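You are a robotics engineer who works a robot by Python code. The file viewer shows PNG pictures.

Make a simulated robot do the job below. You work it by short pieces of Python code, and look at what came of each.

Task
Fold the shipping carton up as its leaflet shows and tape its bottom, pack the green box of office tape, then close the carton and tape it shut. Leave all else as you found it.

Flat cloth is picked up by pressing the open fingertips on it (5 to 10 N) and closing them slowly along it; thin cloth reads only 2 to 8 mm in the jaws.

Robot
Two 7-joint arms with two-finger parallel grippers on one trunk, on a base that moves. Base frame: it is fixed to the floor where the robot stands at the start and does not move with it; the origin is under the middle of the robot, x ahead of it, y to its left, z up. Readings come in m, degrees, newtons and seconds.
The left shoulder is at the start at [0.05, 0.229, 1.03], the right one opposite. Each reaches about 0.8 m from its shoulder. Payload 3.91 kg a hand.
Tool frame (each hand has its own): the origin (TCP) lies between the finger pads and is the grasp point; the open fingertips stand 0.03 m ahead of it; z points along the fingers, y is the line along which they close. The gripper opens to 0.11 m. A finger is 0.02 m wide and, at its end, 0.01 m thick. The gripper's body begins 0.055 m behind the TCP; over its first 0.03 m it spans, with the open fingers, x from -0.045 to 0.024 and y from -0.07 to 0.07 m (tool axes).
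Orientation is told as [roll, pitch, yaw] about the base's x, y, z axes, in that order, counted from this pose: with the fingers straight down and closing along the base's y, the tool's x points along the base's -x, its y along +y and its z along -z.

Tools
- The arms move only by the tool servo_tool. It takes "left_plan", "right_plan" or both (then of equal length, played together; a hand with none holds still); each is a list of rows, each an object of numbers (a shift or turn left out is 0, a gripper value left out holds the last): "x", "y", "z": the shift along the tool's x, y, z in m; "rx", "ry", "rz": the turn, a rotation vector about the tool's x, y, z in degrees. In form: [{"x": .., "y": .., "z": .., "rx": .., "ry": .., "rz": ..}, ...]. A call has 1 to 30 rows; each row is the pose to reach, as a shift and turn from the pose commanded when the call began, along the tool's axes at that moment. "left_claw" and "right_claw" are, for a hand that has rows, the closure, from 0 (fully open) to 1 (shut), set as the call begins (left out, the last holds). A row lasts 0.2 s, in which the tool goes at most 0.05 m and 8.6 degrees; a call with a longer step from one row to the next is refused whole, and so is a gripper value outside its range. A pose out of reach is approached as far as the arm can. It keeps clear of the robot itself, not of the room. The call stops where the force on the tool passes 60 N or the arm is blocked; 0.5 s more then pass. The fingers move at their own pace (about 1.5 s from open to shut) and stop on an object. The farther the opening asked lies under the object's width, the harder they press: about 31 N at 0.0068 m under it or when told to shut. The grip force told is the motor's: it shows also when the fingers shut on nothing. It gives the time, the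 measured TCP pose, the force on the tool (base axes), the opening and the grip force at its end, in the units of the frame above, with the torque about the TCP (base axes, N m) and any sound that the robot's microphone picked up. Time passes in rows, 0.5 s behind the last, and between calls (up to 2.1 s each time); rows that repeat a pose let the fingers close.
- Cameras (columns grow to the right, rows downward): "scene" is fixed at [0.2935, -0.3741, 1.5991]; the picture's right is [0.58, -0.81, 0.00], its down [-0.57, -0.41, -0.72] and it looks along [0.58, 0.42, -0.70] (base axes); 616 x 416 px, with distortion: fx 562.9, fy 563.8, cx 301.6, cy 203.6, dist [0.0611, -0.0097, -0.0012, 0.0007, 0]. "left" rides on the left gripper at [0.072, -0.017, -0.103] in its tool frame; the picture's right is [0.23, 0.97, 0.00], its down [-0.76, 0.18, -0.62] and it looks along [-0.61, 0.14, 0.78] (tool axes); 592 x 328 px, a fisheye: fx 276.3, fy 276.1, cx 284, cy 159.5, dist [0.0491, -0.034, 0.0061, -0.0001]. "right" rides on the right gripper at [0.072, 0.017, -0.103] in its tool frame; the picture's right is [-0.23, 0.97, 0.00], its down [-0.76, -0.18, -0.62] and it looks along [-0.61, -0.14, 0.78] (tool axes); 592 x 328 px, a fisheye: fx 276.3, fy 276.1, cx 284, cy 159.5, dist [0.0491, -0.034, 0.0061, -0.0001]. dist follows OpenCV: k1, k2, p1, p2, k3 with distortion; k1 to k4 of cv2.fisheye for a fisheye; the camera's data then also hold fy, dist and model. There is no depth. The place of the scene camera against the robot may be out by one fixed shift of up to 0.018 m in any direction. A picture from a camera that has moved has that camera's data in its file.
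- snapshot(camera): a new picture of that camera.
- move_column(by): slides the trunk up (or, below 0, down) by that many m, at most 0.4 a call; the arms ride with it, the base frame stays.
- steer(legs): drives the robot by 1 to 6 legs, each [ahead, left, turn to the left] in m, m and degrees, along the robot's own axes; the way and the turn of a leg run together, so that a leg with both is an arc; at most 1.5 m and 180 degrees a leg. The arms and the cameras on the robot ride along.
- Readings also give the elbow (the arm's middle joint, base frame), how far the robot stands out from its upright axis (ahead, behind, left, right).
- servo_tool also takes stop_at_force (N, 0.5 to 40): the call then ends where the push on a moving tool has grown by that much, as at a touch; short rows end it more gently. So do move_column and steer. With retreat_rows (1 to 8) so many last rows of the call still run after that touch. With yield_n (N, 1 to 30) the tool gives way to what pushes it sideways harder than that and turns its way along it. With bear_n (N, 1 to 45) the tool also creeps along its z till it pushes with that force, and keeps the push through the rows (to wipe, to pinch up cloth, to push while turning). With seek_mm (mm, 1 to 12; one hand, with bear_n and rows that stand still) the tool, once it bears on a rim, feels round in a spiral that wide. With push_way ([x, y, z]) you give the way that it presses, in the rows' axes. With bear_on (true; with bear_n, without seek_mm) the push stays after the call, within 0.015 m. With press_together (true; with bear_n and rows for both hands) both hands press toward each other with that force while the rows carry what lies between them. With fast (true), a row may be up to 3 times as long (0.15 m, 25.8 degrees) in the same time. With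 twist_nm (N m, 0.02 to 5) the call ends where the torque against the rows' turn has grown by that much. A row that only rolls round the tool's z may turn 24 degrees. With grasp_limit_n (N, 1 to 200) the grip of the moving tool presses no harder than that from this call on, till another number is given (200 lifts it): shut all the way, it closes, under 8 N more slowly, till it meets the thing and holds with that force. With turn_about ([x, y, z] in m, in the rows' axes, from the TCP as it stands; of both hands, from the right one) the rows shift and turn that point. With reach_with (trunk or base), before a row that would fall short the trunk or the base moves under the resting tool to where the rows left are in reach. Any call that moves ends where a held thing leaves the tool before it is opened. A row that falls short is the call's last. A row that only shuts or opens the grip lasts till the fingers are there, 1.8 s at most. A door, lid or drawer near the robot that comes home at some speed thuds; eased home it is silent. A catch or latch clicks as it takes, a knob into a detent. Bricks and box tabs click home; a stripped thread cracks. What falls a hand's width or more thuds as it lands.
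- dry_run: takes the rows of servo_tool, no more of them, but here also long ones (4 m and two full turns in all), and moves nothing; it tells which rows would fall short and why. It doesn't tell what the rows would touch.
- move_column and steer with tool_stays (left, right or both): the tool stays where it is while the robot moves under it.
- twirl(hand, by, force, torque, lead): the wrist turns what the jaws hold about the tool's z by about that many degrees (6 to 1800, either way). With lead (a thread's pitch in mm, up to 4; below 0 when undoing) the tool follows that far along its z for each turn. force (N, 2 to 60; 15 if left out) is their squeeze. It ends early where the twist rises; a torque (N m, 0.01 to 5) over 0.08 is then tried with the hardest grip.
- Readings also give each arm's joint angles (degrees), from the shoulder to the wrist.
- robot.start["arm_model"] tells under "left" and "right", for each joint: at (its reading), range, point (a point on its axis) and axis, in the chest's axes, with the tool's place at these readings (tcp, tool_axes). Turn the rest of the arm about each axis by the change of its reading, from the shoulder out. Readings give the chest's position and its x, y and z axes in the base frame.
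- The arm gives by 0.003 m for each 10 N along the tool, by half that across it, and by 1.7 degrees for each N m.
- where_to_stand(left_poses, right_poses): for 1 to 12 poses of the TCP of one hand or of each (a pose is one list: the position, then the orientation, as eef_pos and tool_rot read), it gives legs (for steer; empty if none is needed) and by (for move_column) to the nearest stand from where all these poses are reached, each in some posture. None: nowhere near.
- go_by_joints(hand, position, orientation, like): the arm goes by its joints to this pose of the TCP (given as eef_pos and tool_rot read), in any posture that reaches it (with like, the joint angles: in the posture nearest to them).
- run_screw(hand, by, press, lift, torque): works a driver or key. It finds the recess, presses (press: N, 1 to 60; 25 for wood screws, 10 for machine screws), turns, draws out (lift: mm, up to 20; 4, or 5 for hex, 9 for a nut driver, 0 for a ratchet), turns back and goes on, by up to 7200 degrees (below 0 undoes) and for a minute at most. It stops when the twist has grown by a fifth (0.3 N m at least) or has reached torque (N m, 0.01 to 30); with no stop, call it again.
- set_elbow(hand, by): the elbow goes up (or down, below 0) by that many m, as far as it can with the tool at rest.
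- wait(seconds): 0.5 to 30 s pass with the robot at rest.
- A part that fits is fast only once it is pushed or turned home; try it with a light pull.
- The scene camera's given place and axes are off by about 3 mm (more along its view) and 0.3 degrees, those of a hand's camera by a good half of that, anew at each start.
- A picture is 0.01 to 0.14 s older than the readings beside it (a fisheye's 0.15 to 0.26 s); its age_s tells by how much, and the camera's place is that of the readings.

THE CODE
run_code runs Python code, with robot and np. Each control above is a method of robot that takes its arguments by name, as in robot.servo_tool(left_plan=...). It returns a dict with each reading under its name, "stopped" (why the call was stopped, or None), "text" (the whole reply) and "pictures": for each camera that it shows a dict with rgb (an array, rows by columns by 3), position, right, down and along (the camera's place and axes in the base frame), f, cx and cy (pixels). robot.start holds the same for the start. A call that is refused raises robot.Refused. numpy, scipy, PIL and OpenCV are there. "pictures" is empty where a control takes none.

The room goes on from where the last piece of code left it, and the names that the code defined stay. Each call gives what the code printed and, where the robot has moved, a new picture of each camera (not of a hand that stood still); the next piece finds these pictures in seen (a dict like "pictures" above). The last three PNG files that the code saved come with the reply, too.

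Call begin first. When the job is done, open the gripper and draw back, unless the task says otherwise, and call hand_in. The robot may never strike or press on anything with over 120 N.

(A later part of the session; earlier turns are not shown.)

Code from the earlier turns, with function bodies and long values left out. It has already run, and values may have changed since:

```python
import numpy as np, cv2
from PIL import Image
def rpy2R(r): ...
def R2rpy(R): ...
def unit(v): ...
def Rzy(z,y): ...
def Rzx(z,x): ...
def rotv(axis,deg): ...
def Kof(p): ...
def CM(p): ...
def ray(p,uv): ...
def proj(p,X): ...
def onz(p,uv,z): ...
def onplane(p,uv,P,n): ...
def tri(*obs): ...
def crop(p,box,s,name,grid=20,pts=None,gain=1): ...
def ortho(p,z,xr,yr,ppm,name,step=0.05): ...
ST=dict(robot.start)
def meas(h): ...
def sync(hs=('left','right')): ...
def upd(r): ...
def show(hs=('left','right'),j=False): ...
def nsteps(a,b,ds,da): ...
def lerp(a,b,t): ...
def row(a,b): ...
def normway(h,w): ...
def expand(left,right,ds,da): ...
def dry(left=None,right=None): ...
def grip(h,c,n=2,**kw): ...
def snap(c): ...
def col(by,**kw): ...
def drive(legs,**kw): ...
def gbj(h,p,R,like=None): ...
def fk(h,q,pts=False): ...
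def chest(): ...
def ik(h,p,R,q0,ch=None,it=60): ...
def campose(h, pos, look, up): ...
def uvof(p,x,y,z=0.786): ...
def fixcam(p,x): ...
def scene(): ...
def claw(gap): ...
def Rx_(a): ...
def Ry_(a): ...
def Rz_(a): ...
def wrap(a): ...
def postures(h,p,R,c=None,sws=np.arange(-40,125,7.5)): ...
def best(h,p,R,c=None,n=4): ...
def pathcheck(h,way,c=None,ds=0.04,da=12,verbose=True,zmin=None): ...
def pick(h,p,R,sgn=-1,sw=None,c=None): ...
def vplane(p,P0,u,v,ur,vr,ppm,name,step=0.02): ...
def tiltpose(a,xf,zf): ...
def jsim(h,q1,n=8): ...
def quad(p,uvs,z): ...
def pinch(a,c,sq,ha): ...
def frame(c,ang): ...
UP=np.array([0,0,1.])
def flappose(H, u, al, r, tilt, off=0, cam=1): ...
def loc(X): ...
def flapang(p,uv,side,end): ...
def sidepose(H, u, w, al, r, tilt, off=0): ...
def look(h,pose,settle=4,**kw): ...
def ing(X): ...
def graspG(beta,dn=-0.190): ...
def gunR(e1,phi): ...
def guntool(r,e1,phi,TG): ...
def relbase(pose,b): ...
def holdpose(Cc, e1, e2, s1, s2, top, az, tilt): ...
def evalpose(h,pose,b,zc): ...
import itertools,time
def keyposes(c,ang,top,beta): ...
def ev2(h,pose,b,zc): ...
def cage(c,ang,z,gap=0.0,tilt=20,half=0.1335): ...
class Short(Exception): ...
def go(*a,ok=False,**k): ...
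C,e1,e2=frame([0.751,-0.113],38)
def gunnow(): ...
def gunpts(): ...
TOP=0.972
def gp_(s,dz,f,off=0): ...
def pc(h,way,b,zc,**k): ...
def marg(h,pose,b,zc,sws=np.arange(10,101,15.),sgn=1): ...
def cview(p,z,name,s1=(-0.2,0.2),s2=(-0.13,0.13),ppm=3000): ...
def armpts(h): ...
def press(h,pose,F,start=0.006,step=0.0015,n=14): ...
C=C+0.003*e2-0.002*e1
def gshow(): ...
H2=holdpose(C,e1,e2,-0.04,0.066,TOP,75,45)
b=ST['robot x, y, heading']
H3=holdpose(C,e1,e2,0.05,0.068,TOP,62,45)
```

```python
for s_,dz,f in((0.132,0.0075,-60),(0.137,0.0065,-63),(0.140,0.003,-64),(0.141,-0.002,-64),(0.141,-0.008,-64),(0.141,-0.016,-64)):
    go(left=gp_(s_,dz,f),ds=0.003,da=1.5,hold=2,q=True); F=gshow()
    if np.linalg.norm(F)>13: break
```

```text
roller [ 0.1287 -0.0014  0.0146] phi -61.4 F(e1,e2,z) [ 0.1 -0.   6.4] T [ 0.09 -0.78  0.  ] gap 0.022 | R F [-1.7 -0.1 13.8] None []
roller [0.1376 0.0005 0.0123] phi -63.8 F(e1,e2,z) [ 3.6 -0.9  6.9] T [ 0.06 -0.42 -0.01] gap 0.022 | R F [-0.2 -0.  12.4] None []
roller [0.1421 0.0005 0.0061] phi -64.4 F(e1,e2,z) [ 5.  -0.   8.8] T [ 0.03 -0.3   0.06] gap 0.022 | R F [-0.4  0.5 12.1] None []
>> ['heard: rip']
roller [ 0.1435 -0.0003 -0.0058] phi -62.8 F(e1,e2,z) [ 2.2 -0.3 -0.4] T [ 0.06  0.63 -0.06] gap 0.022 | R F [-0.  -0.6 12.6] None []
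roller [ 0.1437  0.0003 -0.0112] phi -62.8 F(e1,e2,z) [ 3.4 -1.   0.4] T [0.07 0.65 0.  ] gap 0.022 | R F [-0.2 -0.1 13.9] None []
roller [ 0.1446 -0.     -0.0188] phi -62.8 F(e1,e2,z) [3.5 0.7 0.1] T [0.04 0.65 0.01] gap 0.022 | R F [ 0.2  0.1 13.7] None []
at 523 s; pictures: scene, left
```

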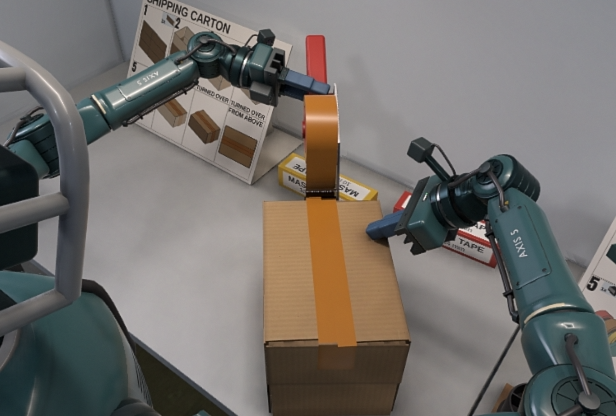

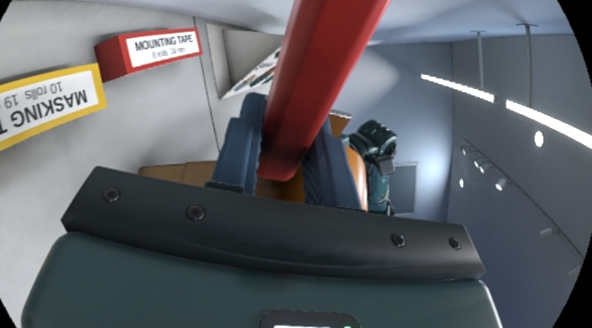

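```python
for s_,dz,f in((0.139,-0.026,-64),(0.139,-0.04,-64),(0.139,-0.054,-64),(0.139,-0.066,-64)):
    go(left=gp_(s_,dz,f),ds=0.003,da=1.5,hold=2,q=True); F=gshow()
    if np.linalg.norm(F)>13: raise Short('force')
for f in(-58,-54,-51,-48,-45):
    r=go(left=gp_(0.1395,-0.066,f),ds=0.003,da=1,hold=2,q=True); F=gshow()
    if np.linalg.norm(F)>10 or 'heard' in r['text']: break
```

```text
>> ['heard: rip']
roller [ 0.1431 -0.0017 -0.0303] phi -62.6 F(e1,e2,z) [ 4.  -0.1 -0.2] T [-0.    0.81  0.  ] gap 0.022 | R F [-0.8  0.  13.3] None []
>> ['heard: rip']
roller [ 0.1441 -0.0003 -0.0442] phi -62.5 F(e1,e2,z) [ 5.4 -0.5  0.1] T [ 0.04  0.75 -0.01] gap 0.022 | R F [ 0.2 -0.1 13.5] None []
roller [ 0.1441 -0.     -0.057 ] phi -62.4 F(e1,e2,z) [ 4.7 -0.1 -0.3] T [ 0.05  0.83 -0.05] gap 0.022 | R F [-0.7  0.6 14.2] None []
roller [ 0.1435  0.0008 -0.0694] phi -62.5 F(e1,e2,z) [4.1 0.5 0.9] T [ 0.07  0.79 -0.02] gap 0.022 | R F [-0.3 -0.5 13.1] None []
roller [ 0.143 -0.    -0.068] phi -56.8 F(e1,e2,z) [ 3.5 -0.9 -0.3] T [-0.    0.61 -0.01] gap 0.022 | R F [-0.4 -0.2 14. ] None []
roller [ 0.1408 -0.0003 -0.0688] phi -52.7 F(e1,e2,z) [ 3.2 -0.3 -0.2] T [0.07 0.75 0.01] gap 0.022 | R F [ 0.2  0.2 13.3] None []
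roller [ 0.1415 -0.0003 -0.0671] phi -50.1 F(e1,e2,z) [ 3.3 -0.7 -0.6] T [0.01 0.73 0.02] gap 0.022 | R F [-0.  -0.6 13.3] None []
roller [ 0.1403  0.0011 -0.0677] phi -46.9 F(e1,e2,z) [ 3.  -0.1 -0.1] T [0.01 0.63 0.  ] gap 0.022 | R F [ 0.3  0.3 13.6] None []
roller [ 0.1412  0.0005 -0.0684] phi -44.1 F(e1,e2,z) [1.6 0.7 0. ] T [ 0.01  0.65 -0.04] gap 0.022 | R F [-0.2 -0.  14. ] None []
at 536 s; pictures: scene, left
```

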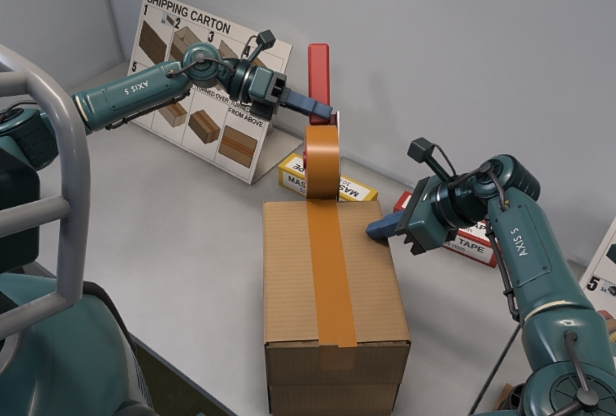

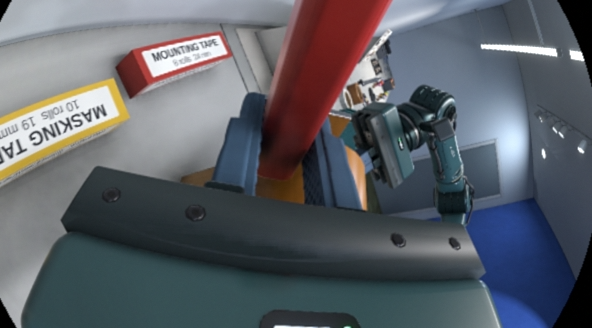

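```python
for s_,f in((0.1385,-43),(0.139,-40),(0.140,-37),(0.1405,-34)):
    r=go(left=gp_(s_,-0.066,f),ds=0.003,da=1,hold=2,q=True); F=gshow()
    if np.linalg.norm(F)>8 or 'heard' in r['text']: break
```

```text
roller [ 0.1419  0.0006 -0.066 ] phi -42.2 F(e1,e2,z) [ 4.6  0.5 -0.1] T [-0.02  0.59  0.03] gap 0.022 | R F [-0.2 -0.2 13.6] None []
roller [ 0.1414  0.0007 -0.0647] phi -39.3 F(e1,e2,z) [5.6 0.1 2.2] T [ 0.11  0.58 -0.11] gap 0.022 | R F [ 1.2 -0.2 14.4] None []
roller [ 0.1433 -0.0016 -0.0653] phi -36.2 F(e1,e2,z) [ 6.6 -0.8  3.2] T [ 0.08  0.55 -0.09] gap 0.022 | R F [-1.   0.3 13.2] None []
roller [ 0.145  -0.0013 -0.0631] phi -33.1 F(e1,e2,z) [ 6.8 -0.6  4.9] T [0.03 0.52 0.05] gap 0.022 | R F [-0.2  0.5 13.8] None []
at 541 s; pictures: scene, left
```

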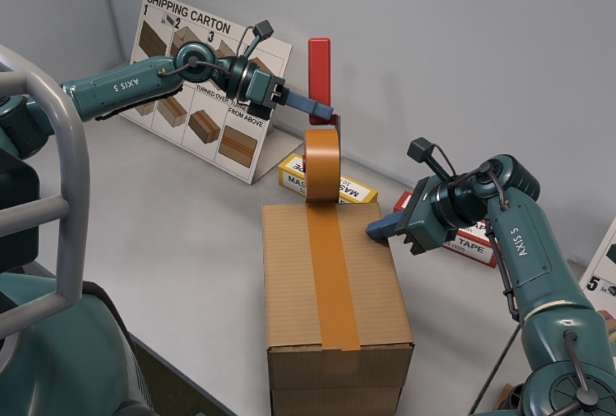

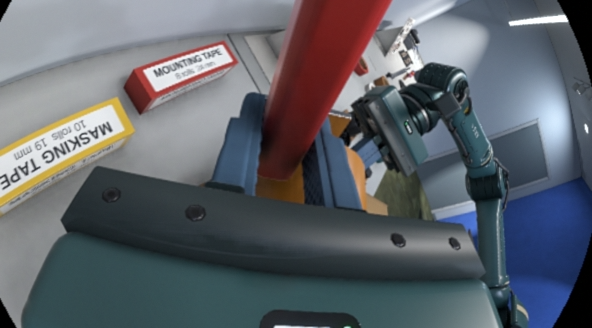

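```python
go(left=gp_(0.141,-0.066,-44),ds=0.003,da=1.5,hold=2,q=True); gshow()
go(right=(H3[0]+UP*0.03,H3[1]),ds=0.005,q=True)
a=campose('right',C+e1*0.15+e2*0.20+UP*1.03,C+e1*0.14+UP*0.93,[0,0,-1]); print(loc(a[0]),a[0],R2rpy(a[1]))
way=[(H3[0]+UP*0.04+e2*0.07,H3[1]),a]
dry(right=way)
a2=campose('right',C+e1*0.15+e2*0.15+UP*1.08,C+e1*0.14+UP*0.93,-e1); print(loc(a2[0]),a2[0],R2rpy(a2[1]))
dry(right=[way[0],a2])
```

```text
roller [ 0.1402 -0.001  -0.0655] phi -44.1 F(e1,e2,z) [-0.5 -0.3  0.2] T [0.03 0.27 0.  ] gap 0.022 | R F [ 0.3  0.5 13.7] None []
[0.1382 0.1001 0.9528] [ 0.9184 -0.106   0.9528] [  5.6482  87.0894 -49.1376]
right hand would fall short: row 2 (row 2: the arm is stretched; short by 0.073 m and 24.0 degrees; no clear posture reaches the last pose from here; it does with the base 0.2 m ahead and 0.0 to the left; with reach_with the robot looks for a place from which the rows are in reach)
[0.12   0.0582 0.9978] [ 0.8783 -0.0843  0.9978] [ -41.3051   14.6292 -157.1308]
every row is in reach
at 546 s; pictures: scene, right, left
```

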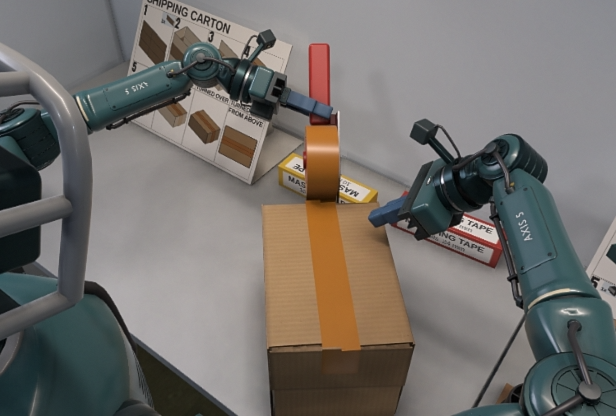

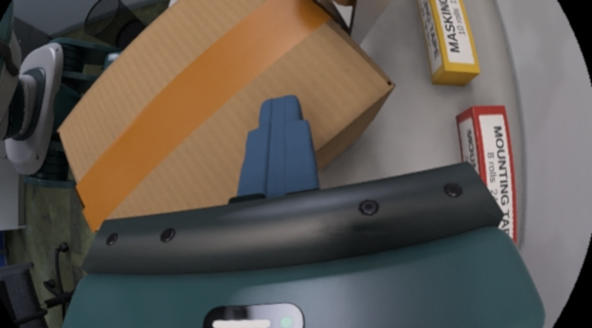

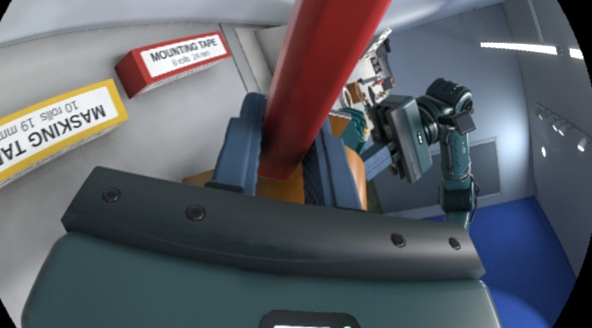

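```python
a2=campose('right',C+e1*0.145+e2*0.20+UP*1.07,C+e1*0.10+UP*0.92,-e1); print(loc(a2[0]),loc(a2[0]+a2[1][:,2]*.03),R2rpy(a2[1]))
r=dry(right=[way[0],a2])
if 'every' in r['text']:
    p=look('right',[way[0],a2],ds=0.015); crop(p,(180,0,400,160),5,'a.png',gain=1.4); crop(p,(180,0,400,160),5,'b.png',gain=1.4,pts=gunpts())
```

```text
[0.0991 0.1015 1.0046] [0.1061 0.08   0.9848] [ -48.2404    8.0057 -152.8083]
every row is in reach
at 550 s; pictures: scene, right, a.png, b.png
```

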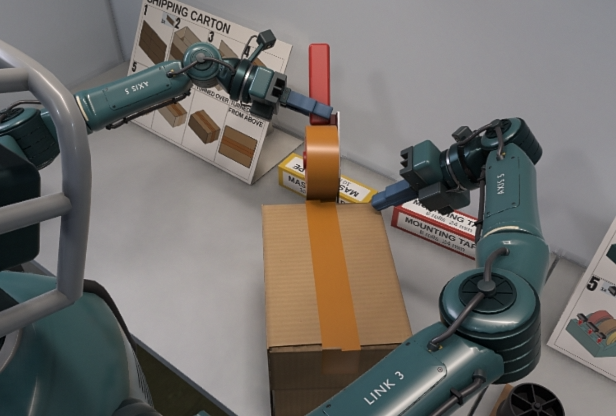

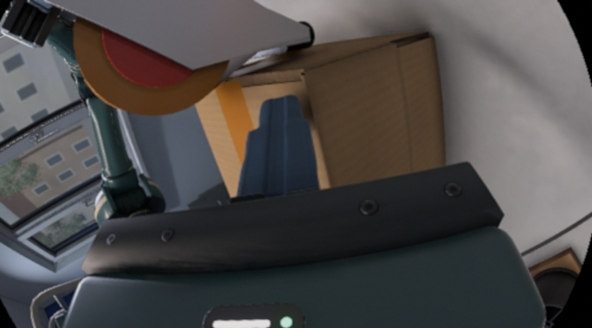

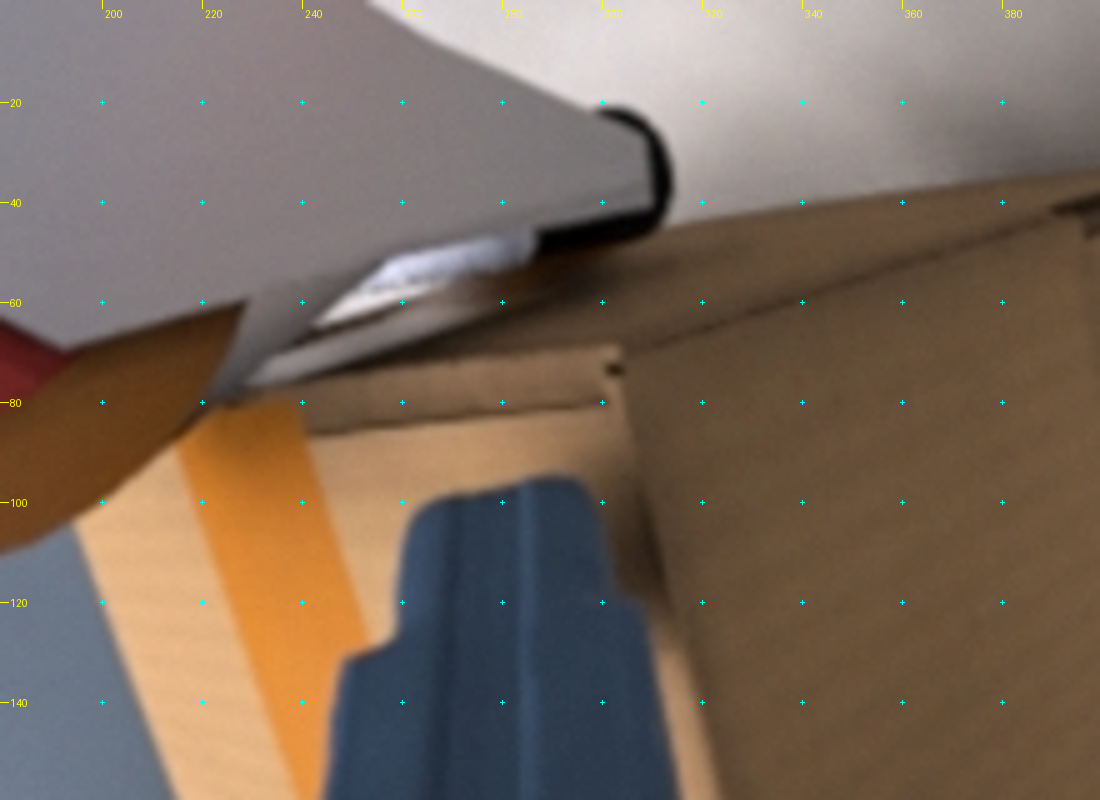

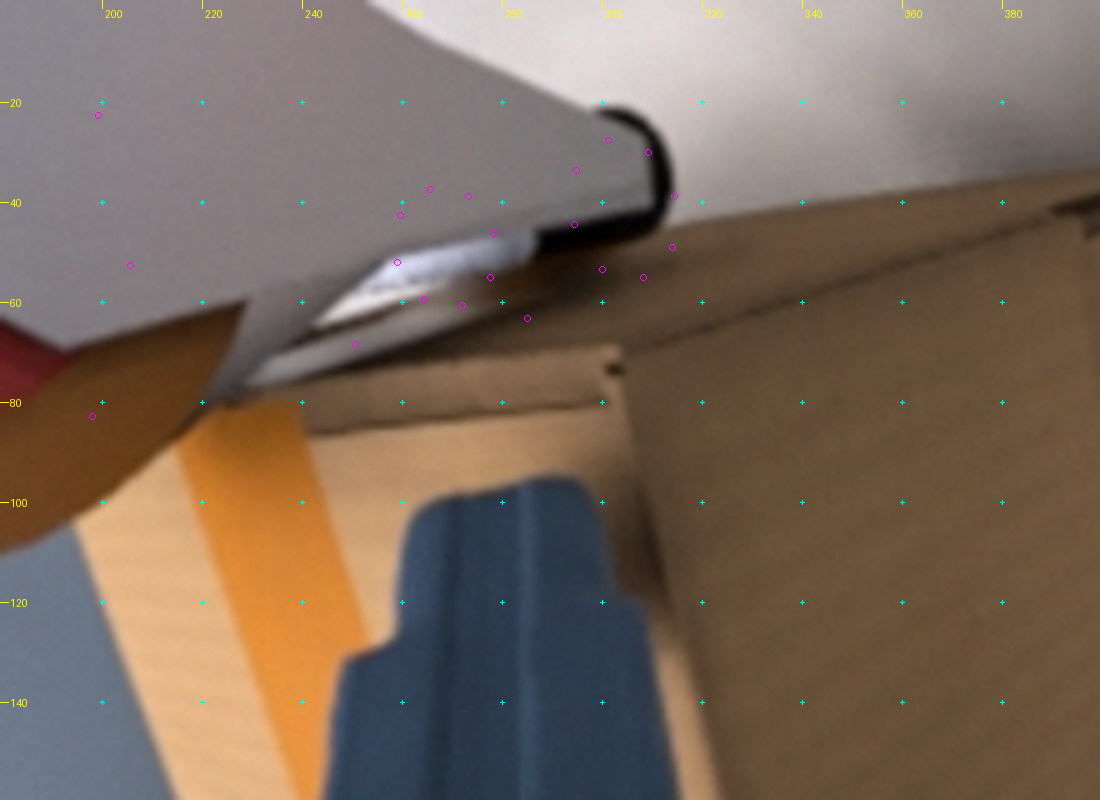

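```python
for s_ in(0.145,0.149,0.153):
    r=go(left=gp_(s_,-0.066,-44),ds=0.002,hold=2,q=True); F=gshow()
a3=campose('right',C+e1*0.19+e2*0.20+UP*1.05,C+e1*0.105+UP*0.92,-e1); print(loc(a3[0]+a3[1][:,2]*.03))
r=dry(right=a3)
if 'every' not in r['text']: a3=campose('right',C+e1*0.165+e2*0.20+UP*1.07,C+e1*0.105+UP*0.92,-e1); dry(right=a3)
p=look('right',a3,ds=0.01,ok=True); crop(p,(200,0,380,120),6,'a.png',gain=1.5)
```

```text
roller [ 0.1434 -0.0005 -0.0662] phi -44.1 F(e1,e2,z) [ 0.4 -0.5 -0.5] T [0.03 0.29 0.01] gap 0.022 | R F [ 0.2  0.1 -0.2] None []
roller [ 0.1486  0.0001 -0.0664] phi -44.1 F(e1,e2,z) [ 0.4  0.3 -0.4] T [ 0.01  0.29 -0.01] gap 0.022 | R F [ 0.5 -0.8 -0.6] None []
roller [ 0.1529 -0.001  -0.0663] phi -44.1 F(e1,e2,z) [1.7 0.1 0. ] T [ 0.05  0.26 -0.03] gap 0.022 | R F [-0.  -0.1  0. ] None []
[0.1276 0.0816 0.9776]
right hand would fall short: row 1 (row 1: the arm is stretched; short by 0.012 m and 4.0 degrees; no clear posture reaches the last pose from here; it does with the base 0.1 m ahead and 0.0 to the left; it does with the tool turned by [11.0, -15.0, -23.0] degrees about the base axes; with reach_with the robot looks for a place from which the rows are in reach)
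every row is in reach
at 554 s; pictures: scene, right, left, a.png
```

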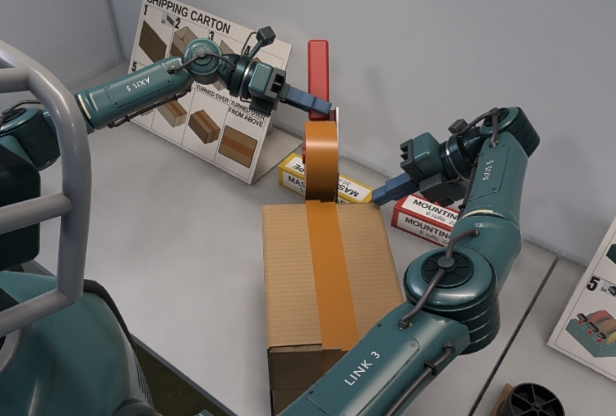

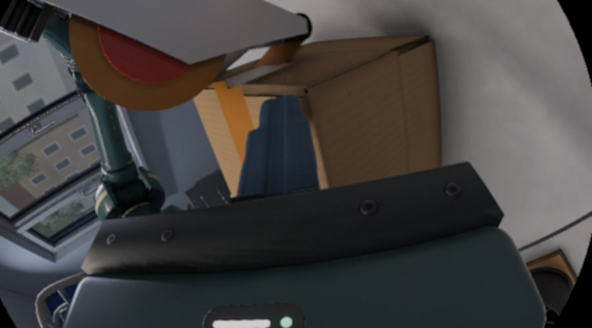

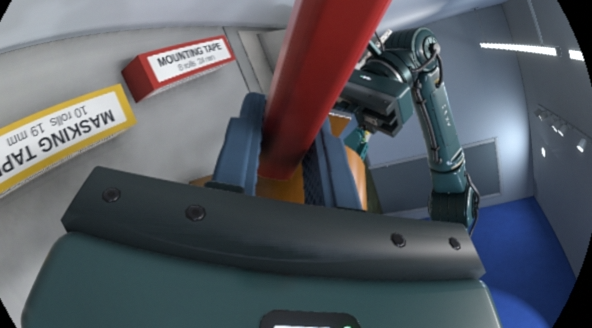

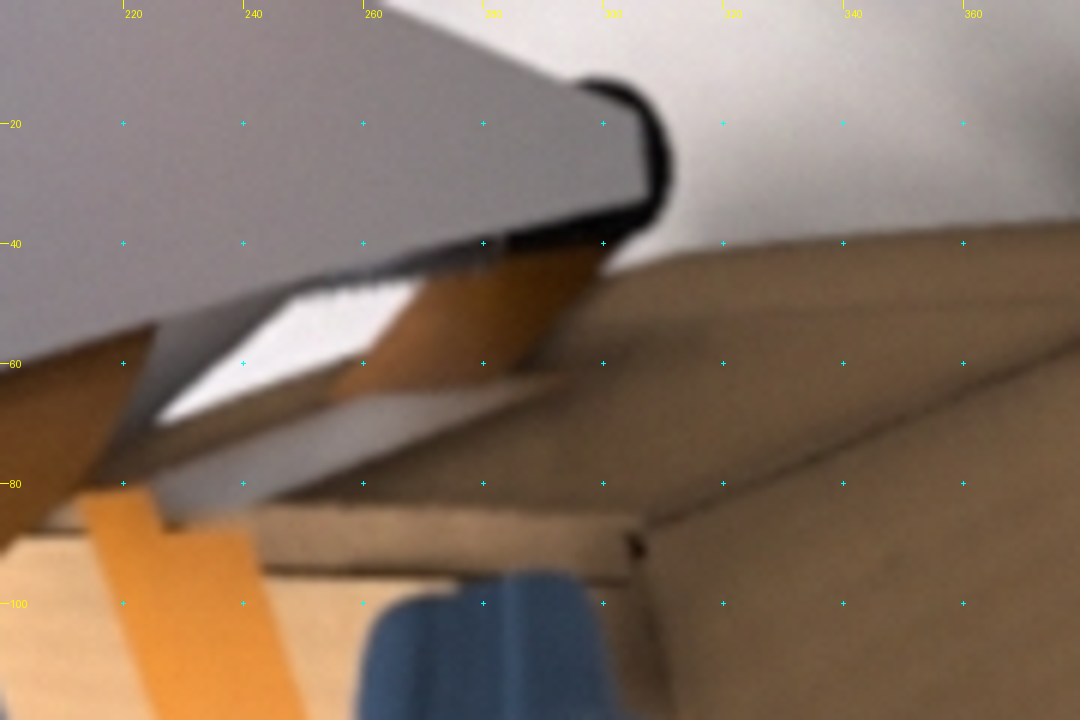

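```python
vplane(p,C+e2*0.025+UP*TOP,e1,UP,(0.08,0.22),(-0.11,0.05),7000,'a.png',0.01)
for n,uv in dict(span0=(283,62),laidend=(293,62),rolltan=(303,38),edge=(240,84),blade=(283,40),blade_far=(248,49)).items():
    print(n,loc(onplane(p,uv,C+e2*(0.024 if 'far' not in n else -0.024),e2))-[0,0,TOP])
```

```text
span0 [ 0.1332  0.024  -0.0407]
laidend [ 0.1303  0.024  -0.0508]
rolltan [ 0.147   0.024  -0.0677]
edge [0.1293 0.024  0.0021]
blade [ 0.1501  0.024  -0.0462]
blade_far [ 0.1481 -0.024  -0.0421]
at 554 s; pictures: a.png
```

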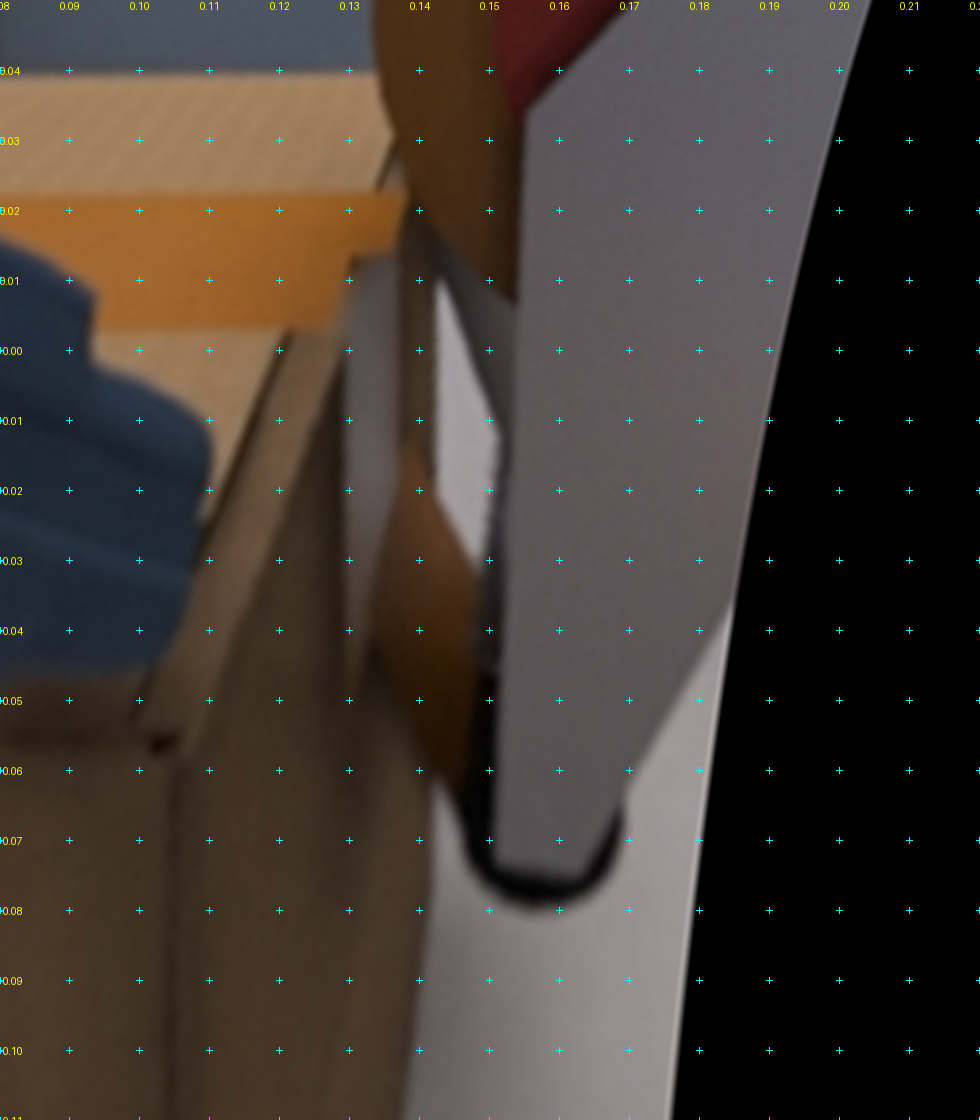

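```python
for s_ in(0.158,0.164):
    r=go(left=gp_(s_,-0.066,-44),ds=0.002,hold=3,q=True); F=gshow()
p=snap('right'); crop(p,(200,0,380,120),6,'b.png',gain=1.5)
vplane(p,C+e2*0.025+UP*TOP,e1,UP,(0.08,0.22),(-0.11,0.05),7000,'a.png',0.01)
```

```text
roller [ 0.1574 -0.0007 -0.0664] phi -44.0 F(e1,e2,z) [ 0.4  0.7 -0.4] T [ 0.05  0.29 -0.03] gap 0.022 | R F [ 0.4  0.4 -0.7] None []
roller [ 0.1645  0.0003 -0.0651] phi -44.0 F(e1,e2,z) [-0.2 -0.8 -0.2] T [0.04 0.21 0.01] gap 0.022 | R F [ 0.2 -0.2  0.5] None []
at 557 s; pictures: scene, left, b.png, a.png
```

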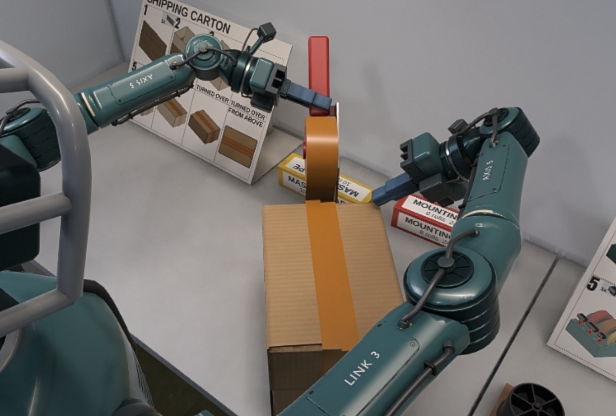

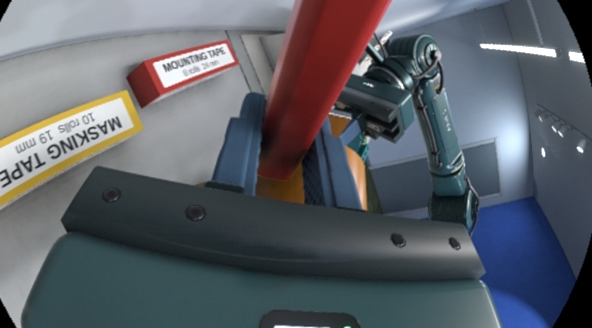

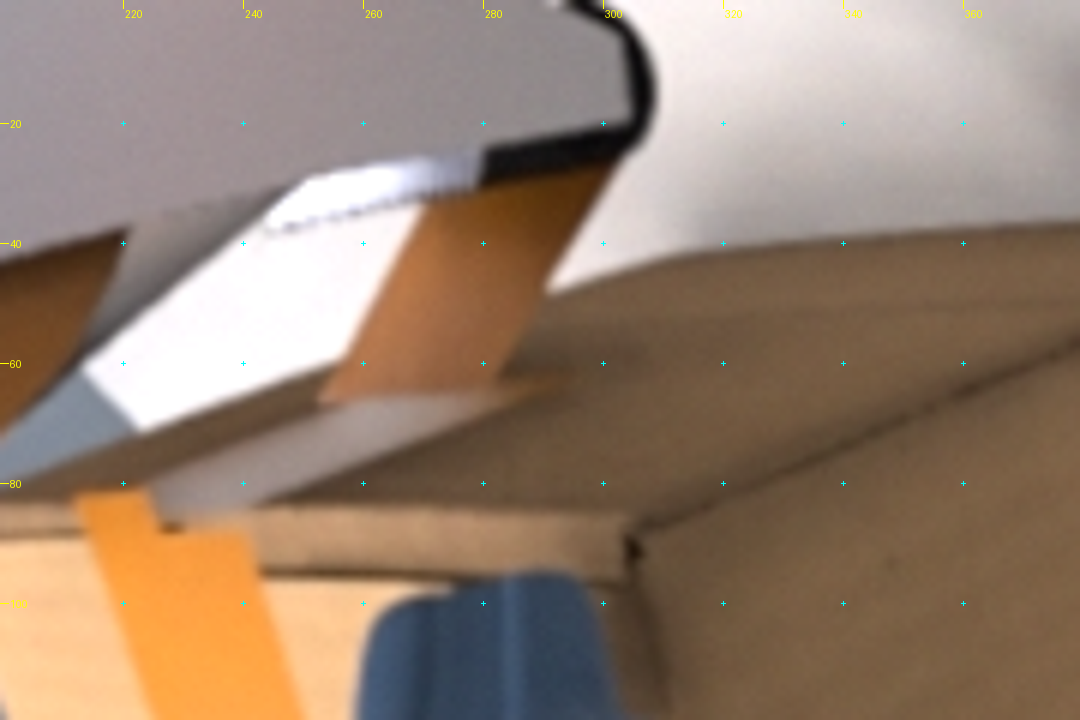

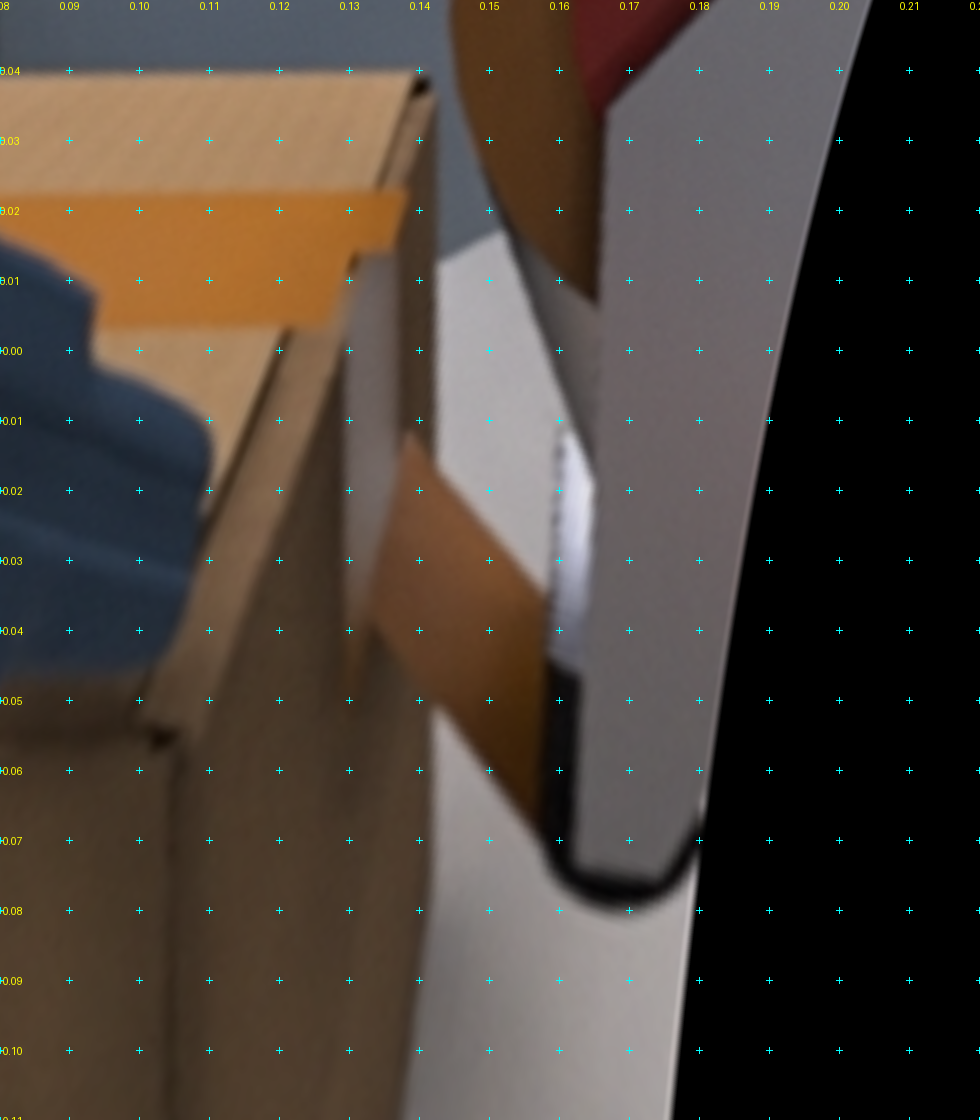

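```python
def side(name,cam='right'):
    p=snap(cam); vplane(p,C+e2*0.025+UP*TOP,e1,UP,(0.10,0.19),(-0.11,0.03),5000,name,0.01); return np.array(Image.open(name))
ims=[]
go(left=[gp_(0.15,-0.068,-45),gp_(0.140,-0.072,-45)],ds=0.003,hold=3,q=True); gshow(); ims.append(side('t.png'))
r=go(left=gp_(0.139,-0.080,-45),ds=0.003,hold=3,q=True); gshow(); ims.append(side('t.png'))
if 'heard' not in r['text']:
    r=go(left=gp_(0.137,-0.083,-44),ds=0.002,hold=3,q=True); gshow(); ims.append(side('t.png'))
Image.fromarray(np.hstack(ims)).save('a.png')
```

```text
roller [ 0.1398  0.0018 -0.0729] phi -45.3 F(e1,e2,z) [ 0.2 -0.1  0. ] T [ 0.02  0.3  -0.04] gap 0.022 | R F [-0.2 -0.  -0.4] None []
roller [ 0.1378  0.0008 -0.079 ] phi -45.3 F(e1,e2,z) [ 0.5 -0.6 -0.5] T [0.02 0.25 0.  ] gap 0.022 | R F [ 0.3 -0.2 -0.2] None []
roller [ 0.1378  0.0014 -0.0816] phi -44.1 F(e1,e2,z) [ 1.6 -0.4  0.7] T [0.05 0.26 0.01] gap 0.022 | R F [ 0.2 -0.5 -0.4] None []
at 562 s; pictures: scene, left, t.png, a.png
```

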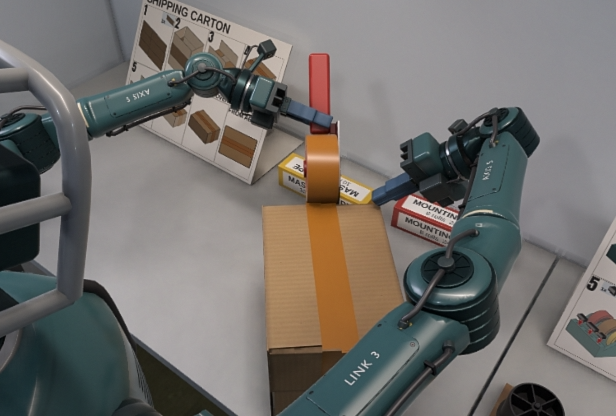

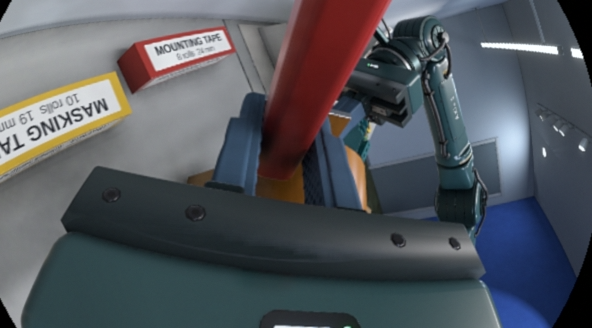

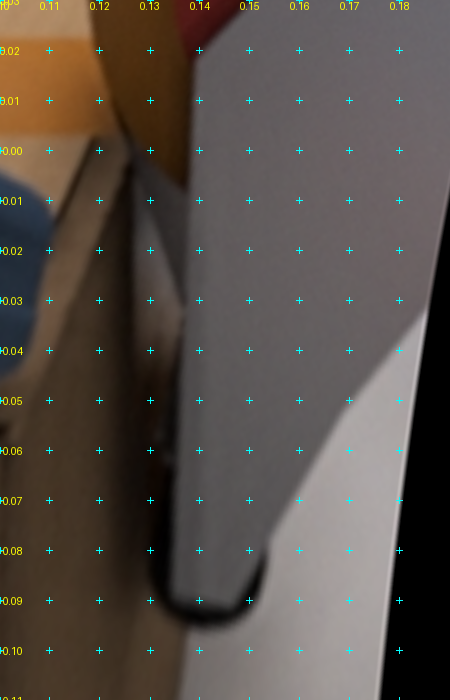

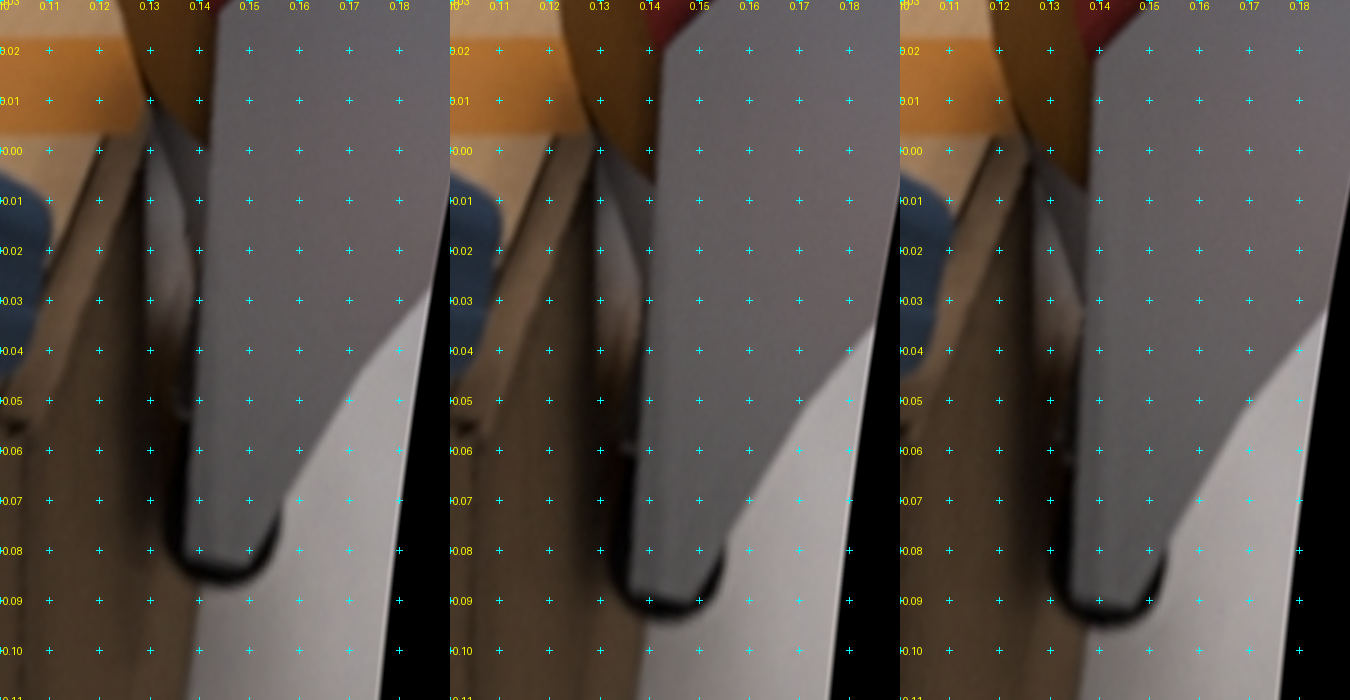

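```python
ims=[]
go(left=[gp_(0.141,-0.075,-46),gp_(0.139,-0.05,-44)],ds=0.003,hold=3,q=True); gshow(); ims.append(side('t.png'))
for s_,f in((0.136,-40),(0.1355,-36)):
    r=go(left=gp_(s_,-0.05,f),ds=0.002,da=1,hold=3,q=True); gshow(); ims.append(side('t.png'))
    if 'heard' in r['text']: break
Image.fromarray(np.hstack(ims)).save('a.png')
```

```text
roller [ 0.1396 -0.0006 -0.051 ] phi -44.1 F(e1,e2,z) [-0.1  0.6  0. ] T [0.05 0.32 0.02] gap 0.022 | R F [0.2 0.5 0.4] None []
roller [ 0.1358  0.0011 -0.0502] phi -40.1 F(e1,e2,z) [-0.6 -0.5 -0.5] T [ 0.05  0.28 -0.03] gap 0.022 | R F [ 1.1 -1.4  0.2] None []
roller [ 0.1351  0.0024 -0.0485] phi -36.1 F(e1,e2,z) [-0.9 -0.8  0.4] T [ 0.08  0.24 -0.02] gap 0.022 | R F [ 0.1  0.5 -1.1] None []
at 570 s; pictures: scene, left, t.png, a.png
```

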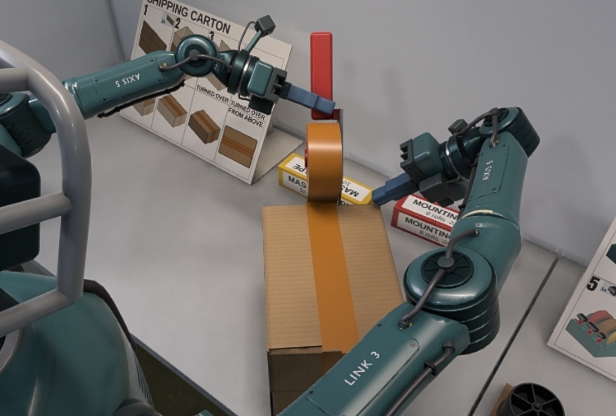

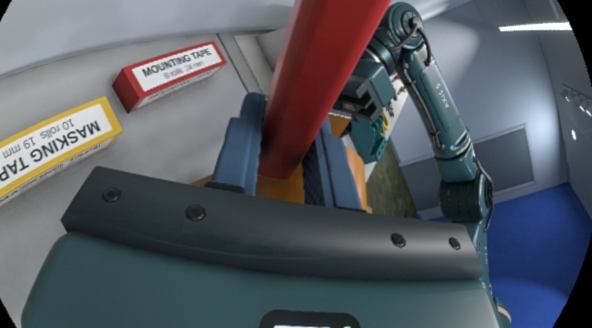

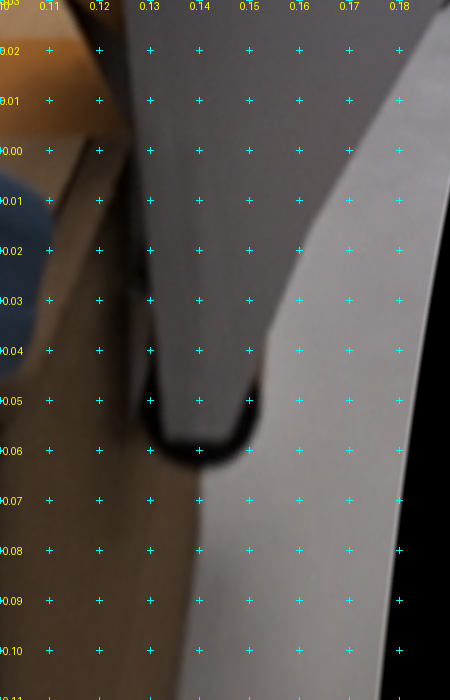

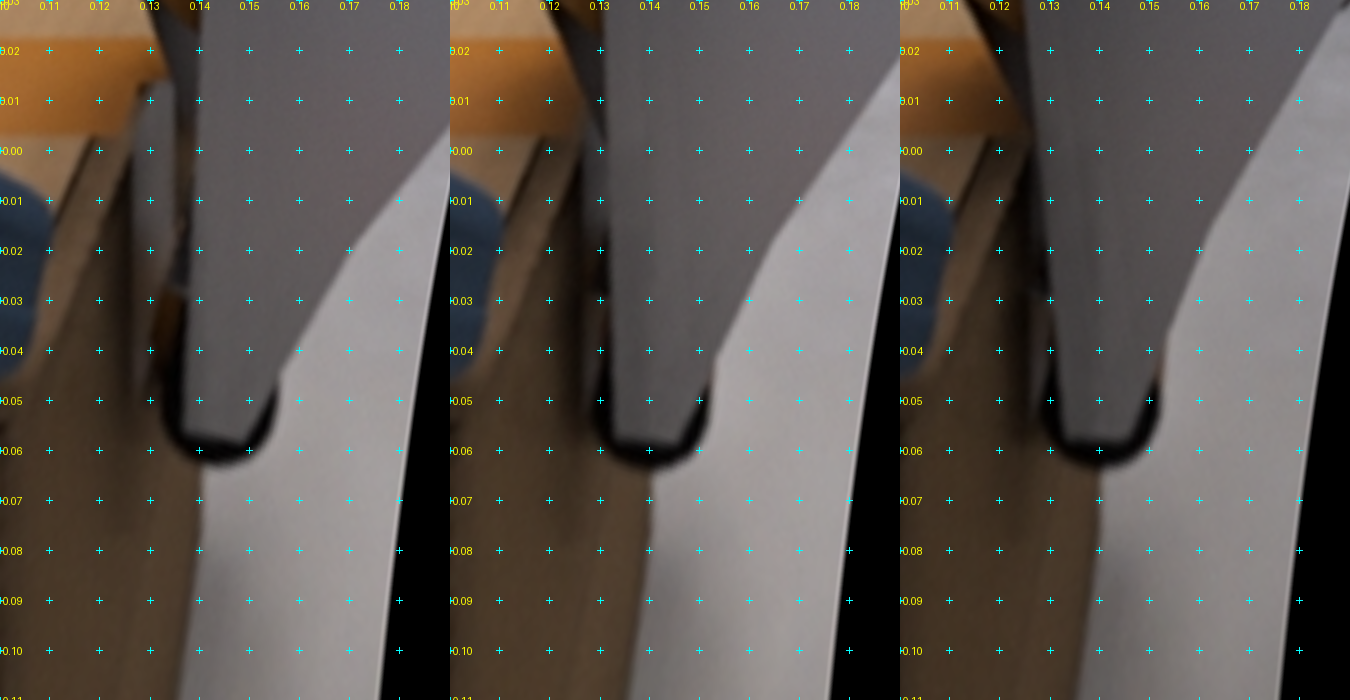

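```python
r=go(left=gp_(0.160,-0.055,-40),ds=0.003,da=1,hold=4,q=True); gshow()
p=snap('right'); crop(p,(200,0,380,120),6,'b.png',gain=1.5); side('a.png')
```

```text
roller [ 0.162   0.0005 -0.0564] phi -39.8 F(e1,e2,z) [ 0.2  0.  -0.3] T [ 0.05  0.26 -0.02] gap 0.022 | R F [-0.1  0.4 -0.2] None []
at 573 s; pictures: scene, left, b.png, a.png
```

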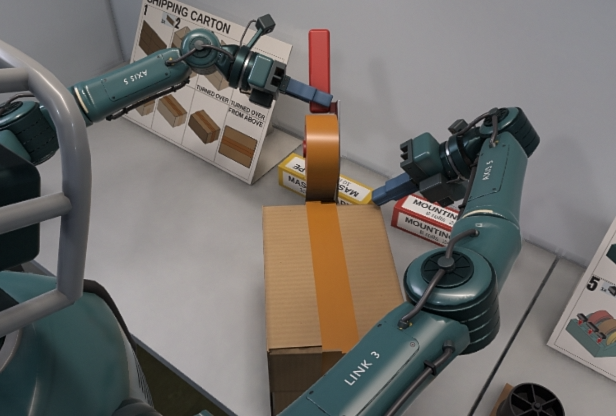

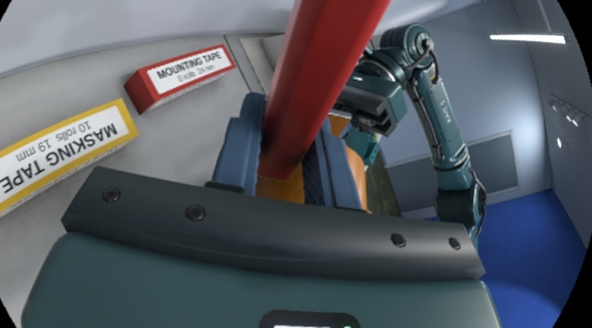

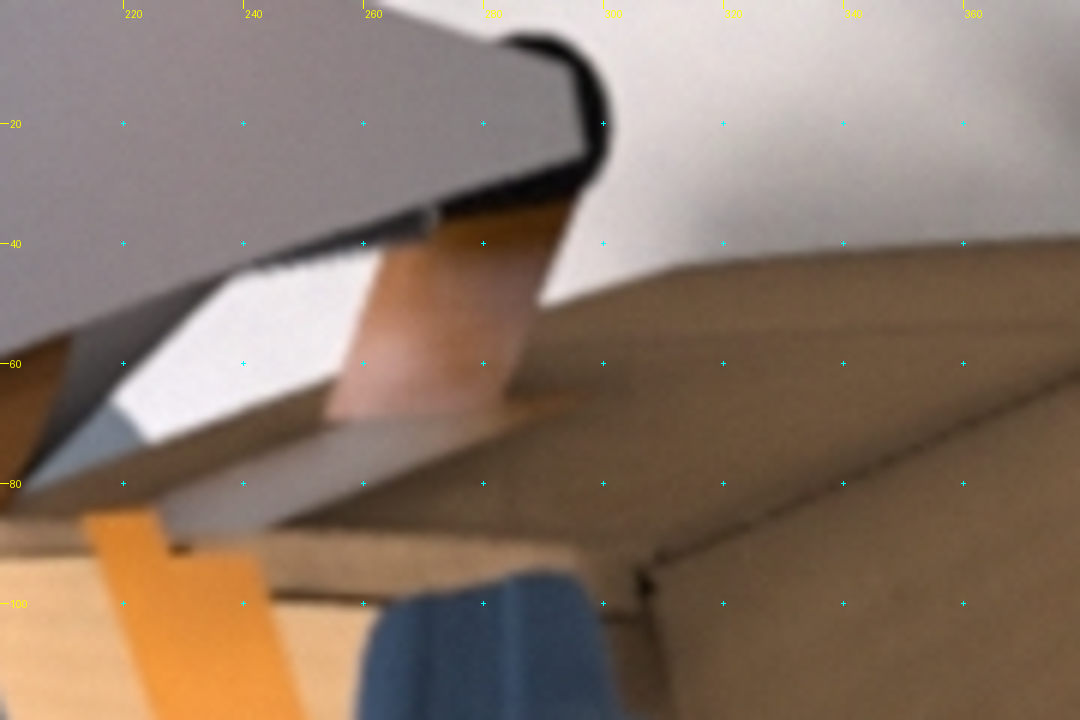

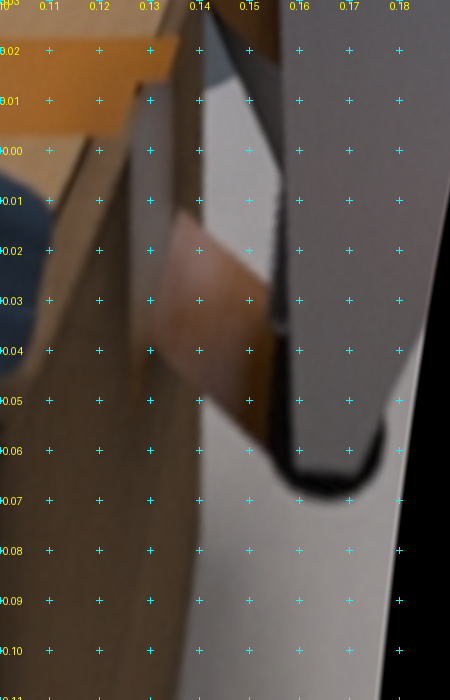

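```python
def guncloud():
    L=[]
    for a in(-0.025,0.025):
        for t in np.arange(0,6.28,0.2): L.append([0.059+0.054*np.cos(t),-0.1058+0.054*np.sin(t),a])
        for t in np.arange(0,6.28,0.6): L.append([0.012*np.cos(t),0.012*np.sin(t),a*1.05])
        for u in np.linspace(0,1,14): L.append([0.0176+0.066*u,-0.018-0.040*u,a])
        L.append([0.0273,-0.0099,a*1.05])
    for u in np.linspace(0,1,14):
        L.append([0.012+0.07*u,-0.001-0.075*u,0.029]); L.append([-0.008+0.03*u,-0.17*u,0.029])
    for t in np.arange(0,6.28,0.6): L.append([0.059+0.015*np.cos(t),-0.1058+0.015*np.sin(t),-0.032])
    return np.array(L)
GC=guncloud()
def twistG(psi,phi,lean=0): return rotv(UP,psi)@rotv(e1,lean)@gunR(e1,phi)
def cutq(h,s2,d,psi,phi,lean=0,da=0.042):
    G=twistG(psi,phi,lean); o=e1*h+e2*s2-UP*d
    X=GC@G.T+o; a=X@e1; z=X[:,2]
    cl=np.where((a>0)&(z>0),np.hypot(a,z),np.maximum(a,z)).min()
    A=G.T@(-UP*da-o); D=np.hypot(A[0],A[1])
    ang=np.degrees(np.arctan2(A[0],-A[1])-np.arcsin(min(1,0.012/D)))
    Lp=np.sqrt(max(D*D-0.012**2,1e-9))
    return cl,49-ang,A[2]*0.024/Lp,np.hypot(Lp,A[2])*(1-0.024/Lp)
res=[]
for psi,phi,h,s2,d in itertools.product((40,55,70,85),(-45,-35,-25,-15,-5),(0.03,0.036,0.042,0.05),(-0.03,-0.015,0,0.015,0.03),(0.075,0.085,0.095,0.105)):
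    cl,b,off,tail=cutq(h,s2,d,psi,phi)
    if cl>0.004 and abs(off)<0.019 and 0.008<tail<0.05: res.append((round(b),psi,phi,h,s2,d,round(cl,3),round(off,3),round(tail,3)))
for ps in(40,55,70,85): print([tuple(map(float,r)) for r in sorted([r for r in res if r[1]==ps],reverse=True)[:3]])
```

```text
[(7.0, 40.0, -45.0, 0.036, 0.03, 0.105, 0.005, -0.018, 0.048), (3.0, 40.0, -45.0, 0.042, 0.03, 0.105, 0.011, -0.019, 0.05), (-1.0, 40.0, -45.0, 0.036, 0.015, 0.105, 0.005, -0.013, 0.046)]
[(19.0, 55.0, -45.0, 0.036, 0.03, 0.105, 0.004, -0.018, 0.048), (8.0, 55.0, -45.0, 0.036, 0.015, 0.095, 0.006, -0.017, 0.035), (7.0, 55.0, -45.0, 0.036, 0.015, 0.105, 0.004, -0.015, 0.045)]
[(29.0, 70.0, -45.0, 0.036, 0.03, 0.105, 0.006, -0.017, 0.048), (25.0, 70.0, -35.0, 0.042, 0.015, 0.105, 0.006, -0.017, 0.047), (19.0, 70.0, -25.0, 0.05, 0.0, 0.105, 0.006, -0.018, 0.05)]
[(82.0, 85.0, -5.0, 0.042, 0.03, 0.095, 0.006, -0.018, 0.043), (80.0, 85.0, -15.0, 0.036, 0.03, 0.085, 0.005, -0.019, 0.032), (72.0, 85.0, -15.0, 0.042, 0.03, 0.095, 0.01, -0.018, 0.043)]
at 573 s; pictures: none, as the robot has not moved
```

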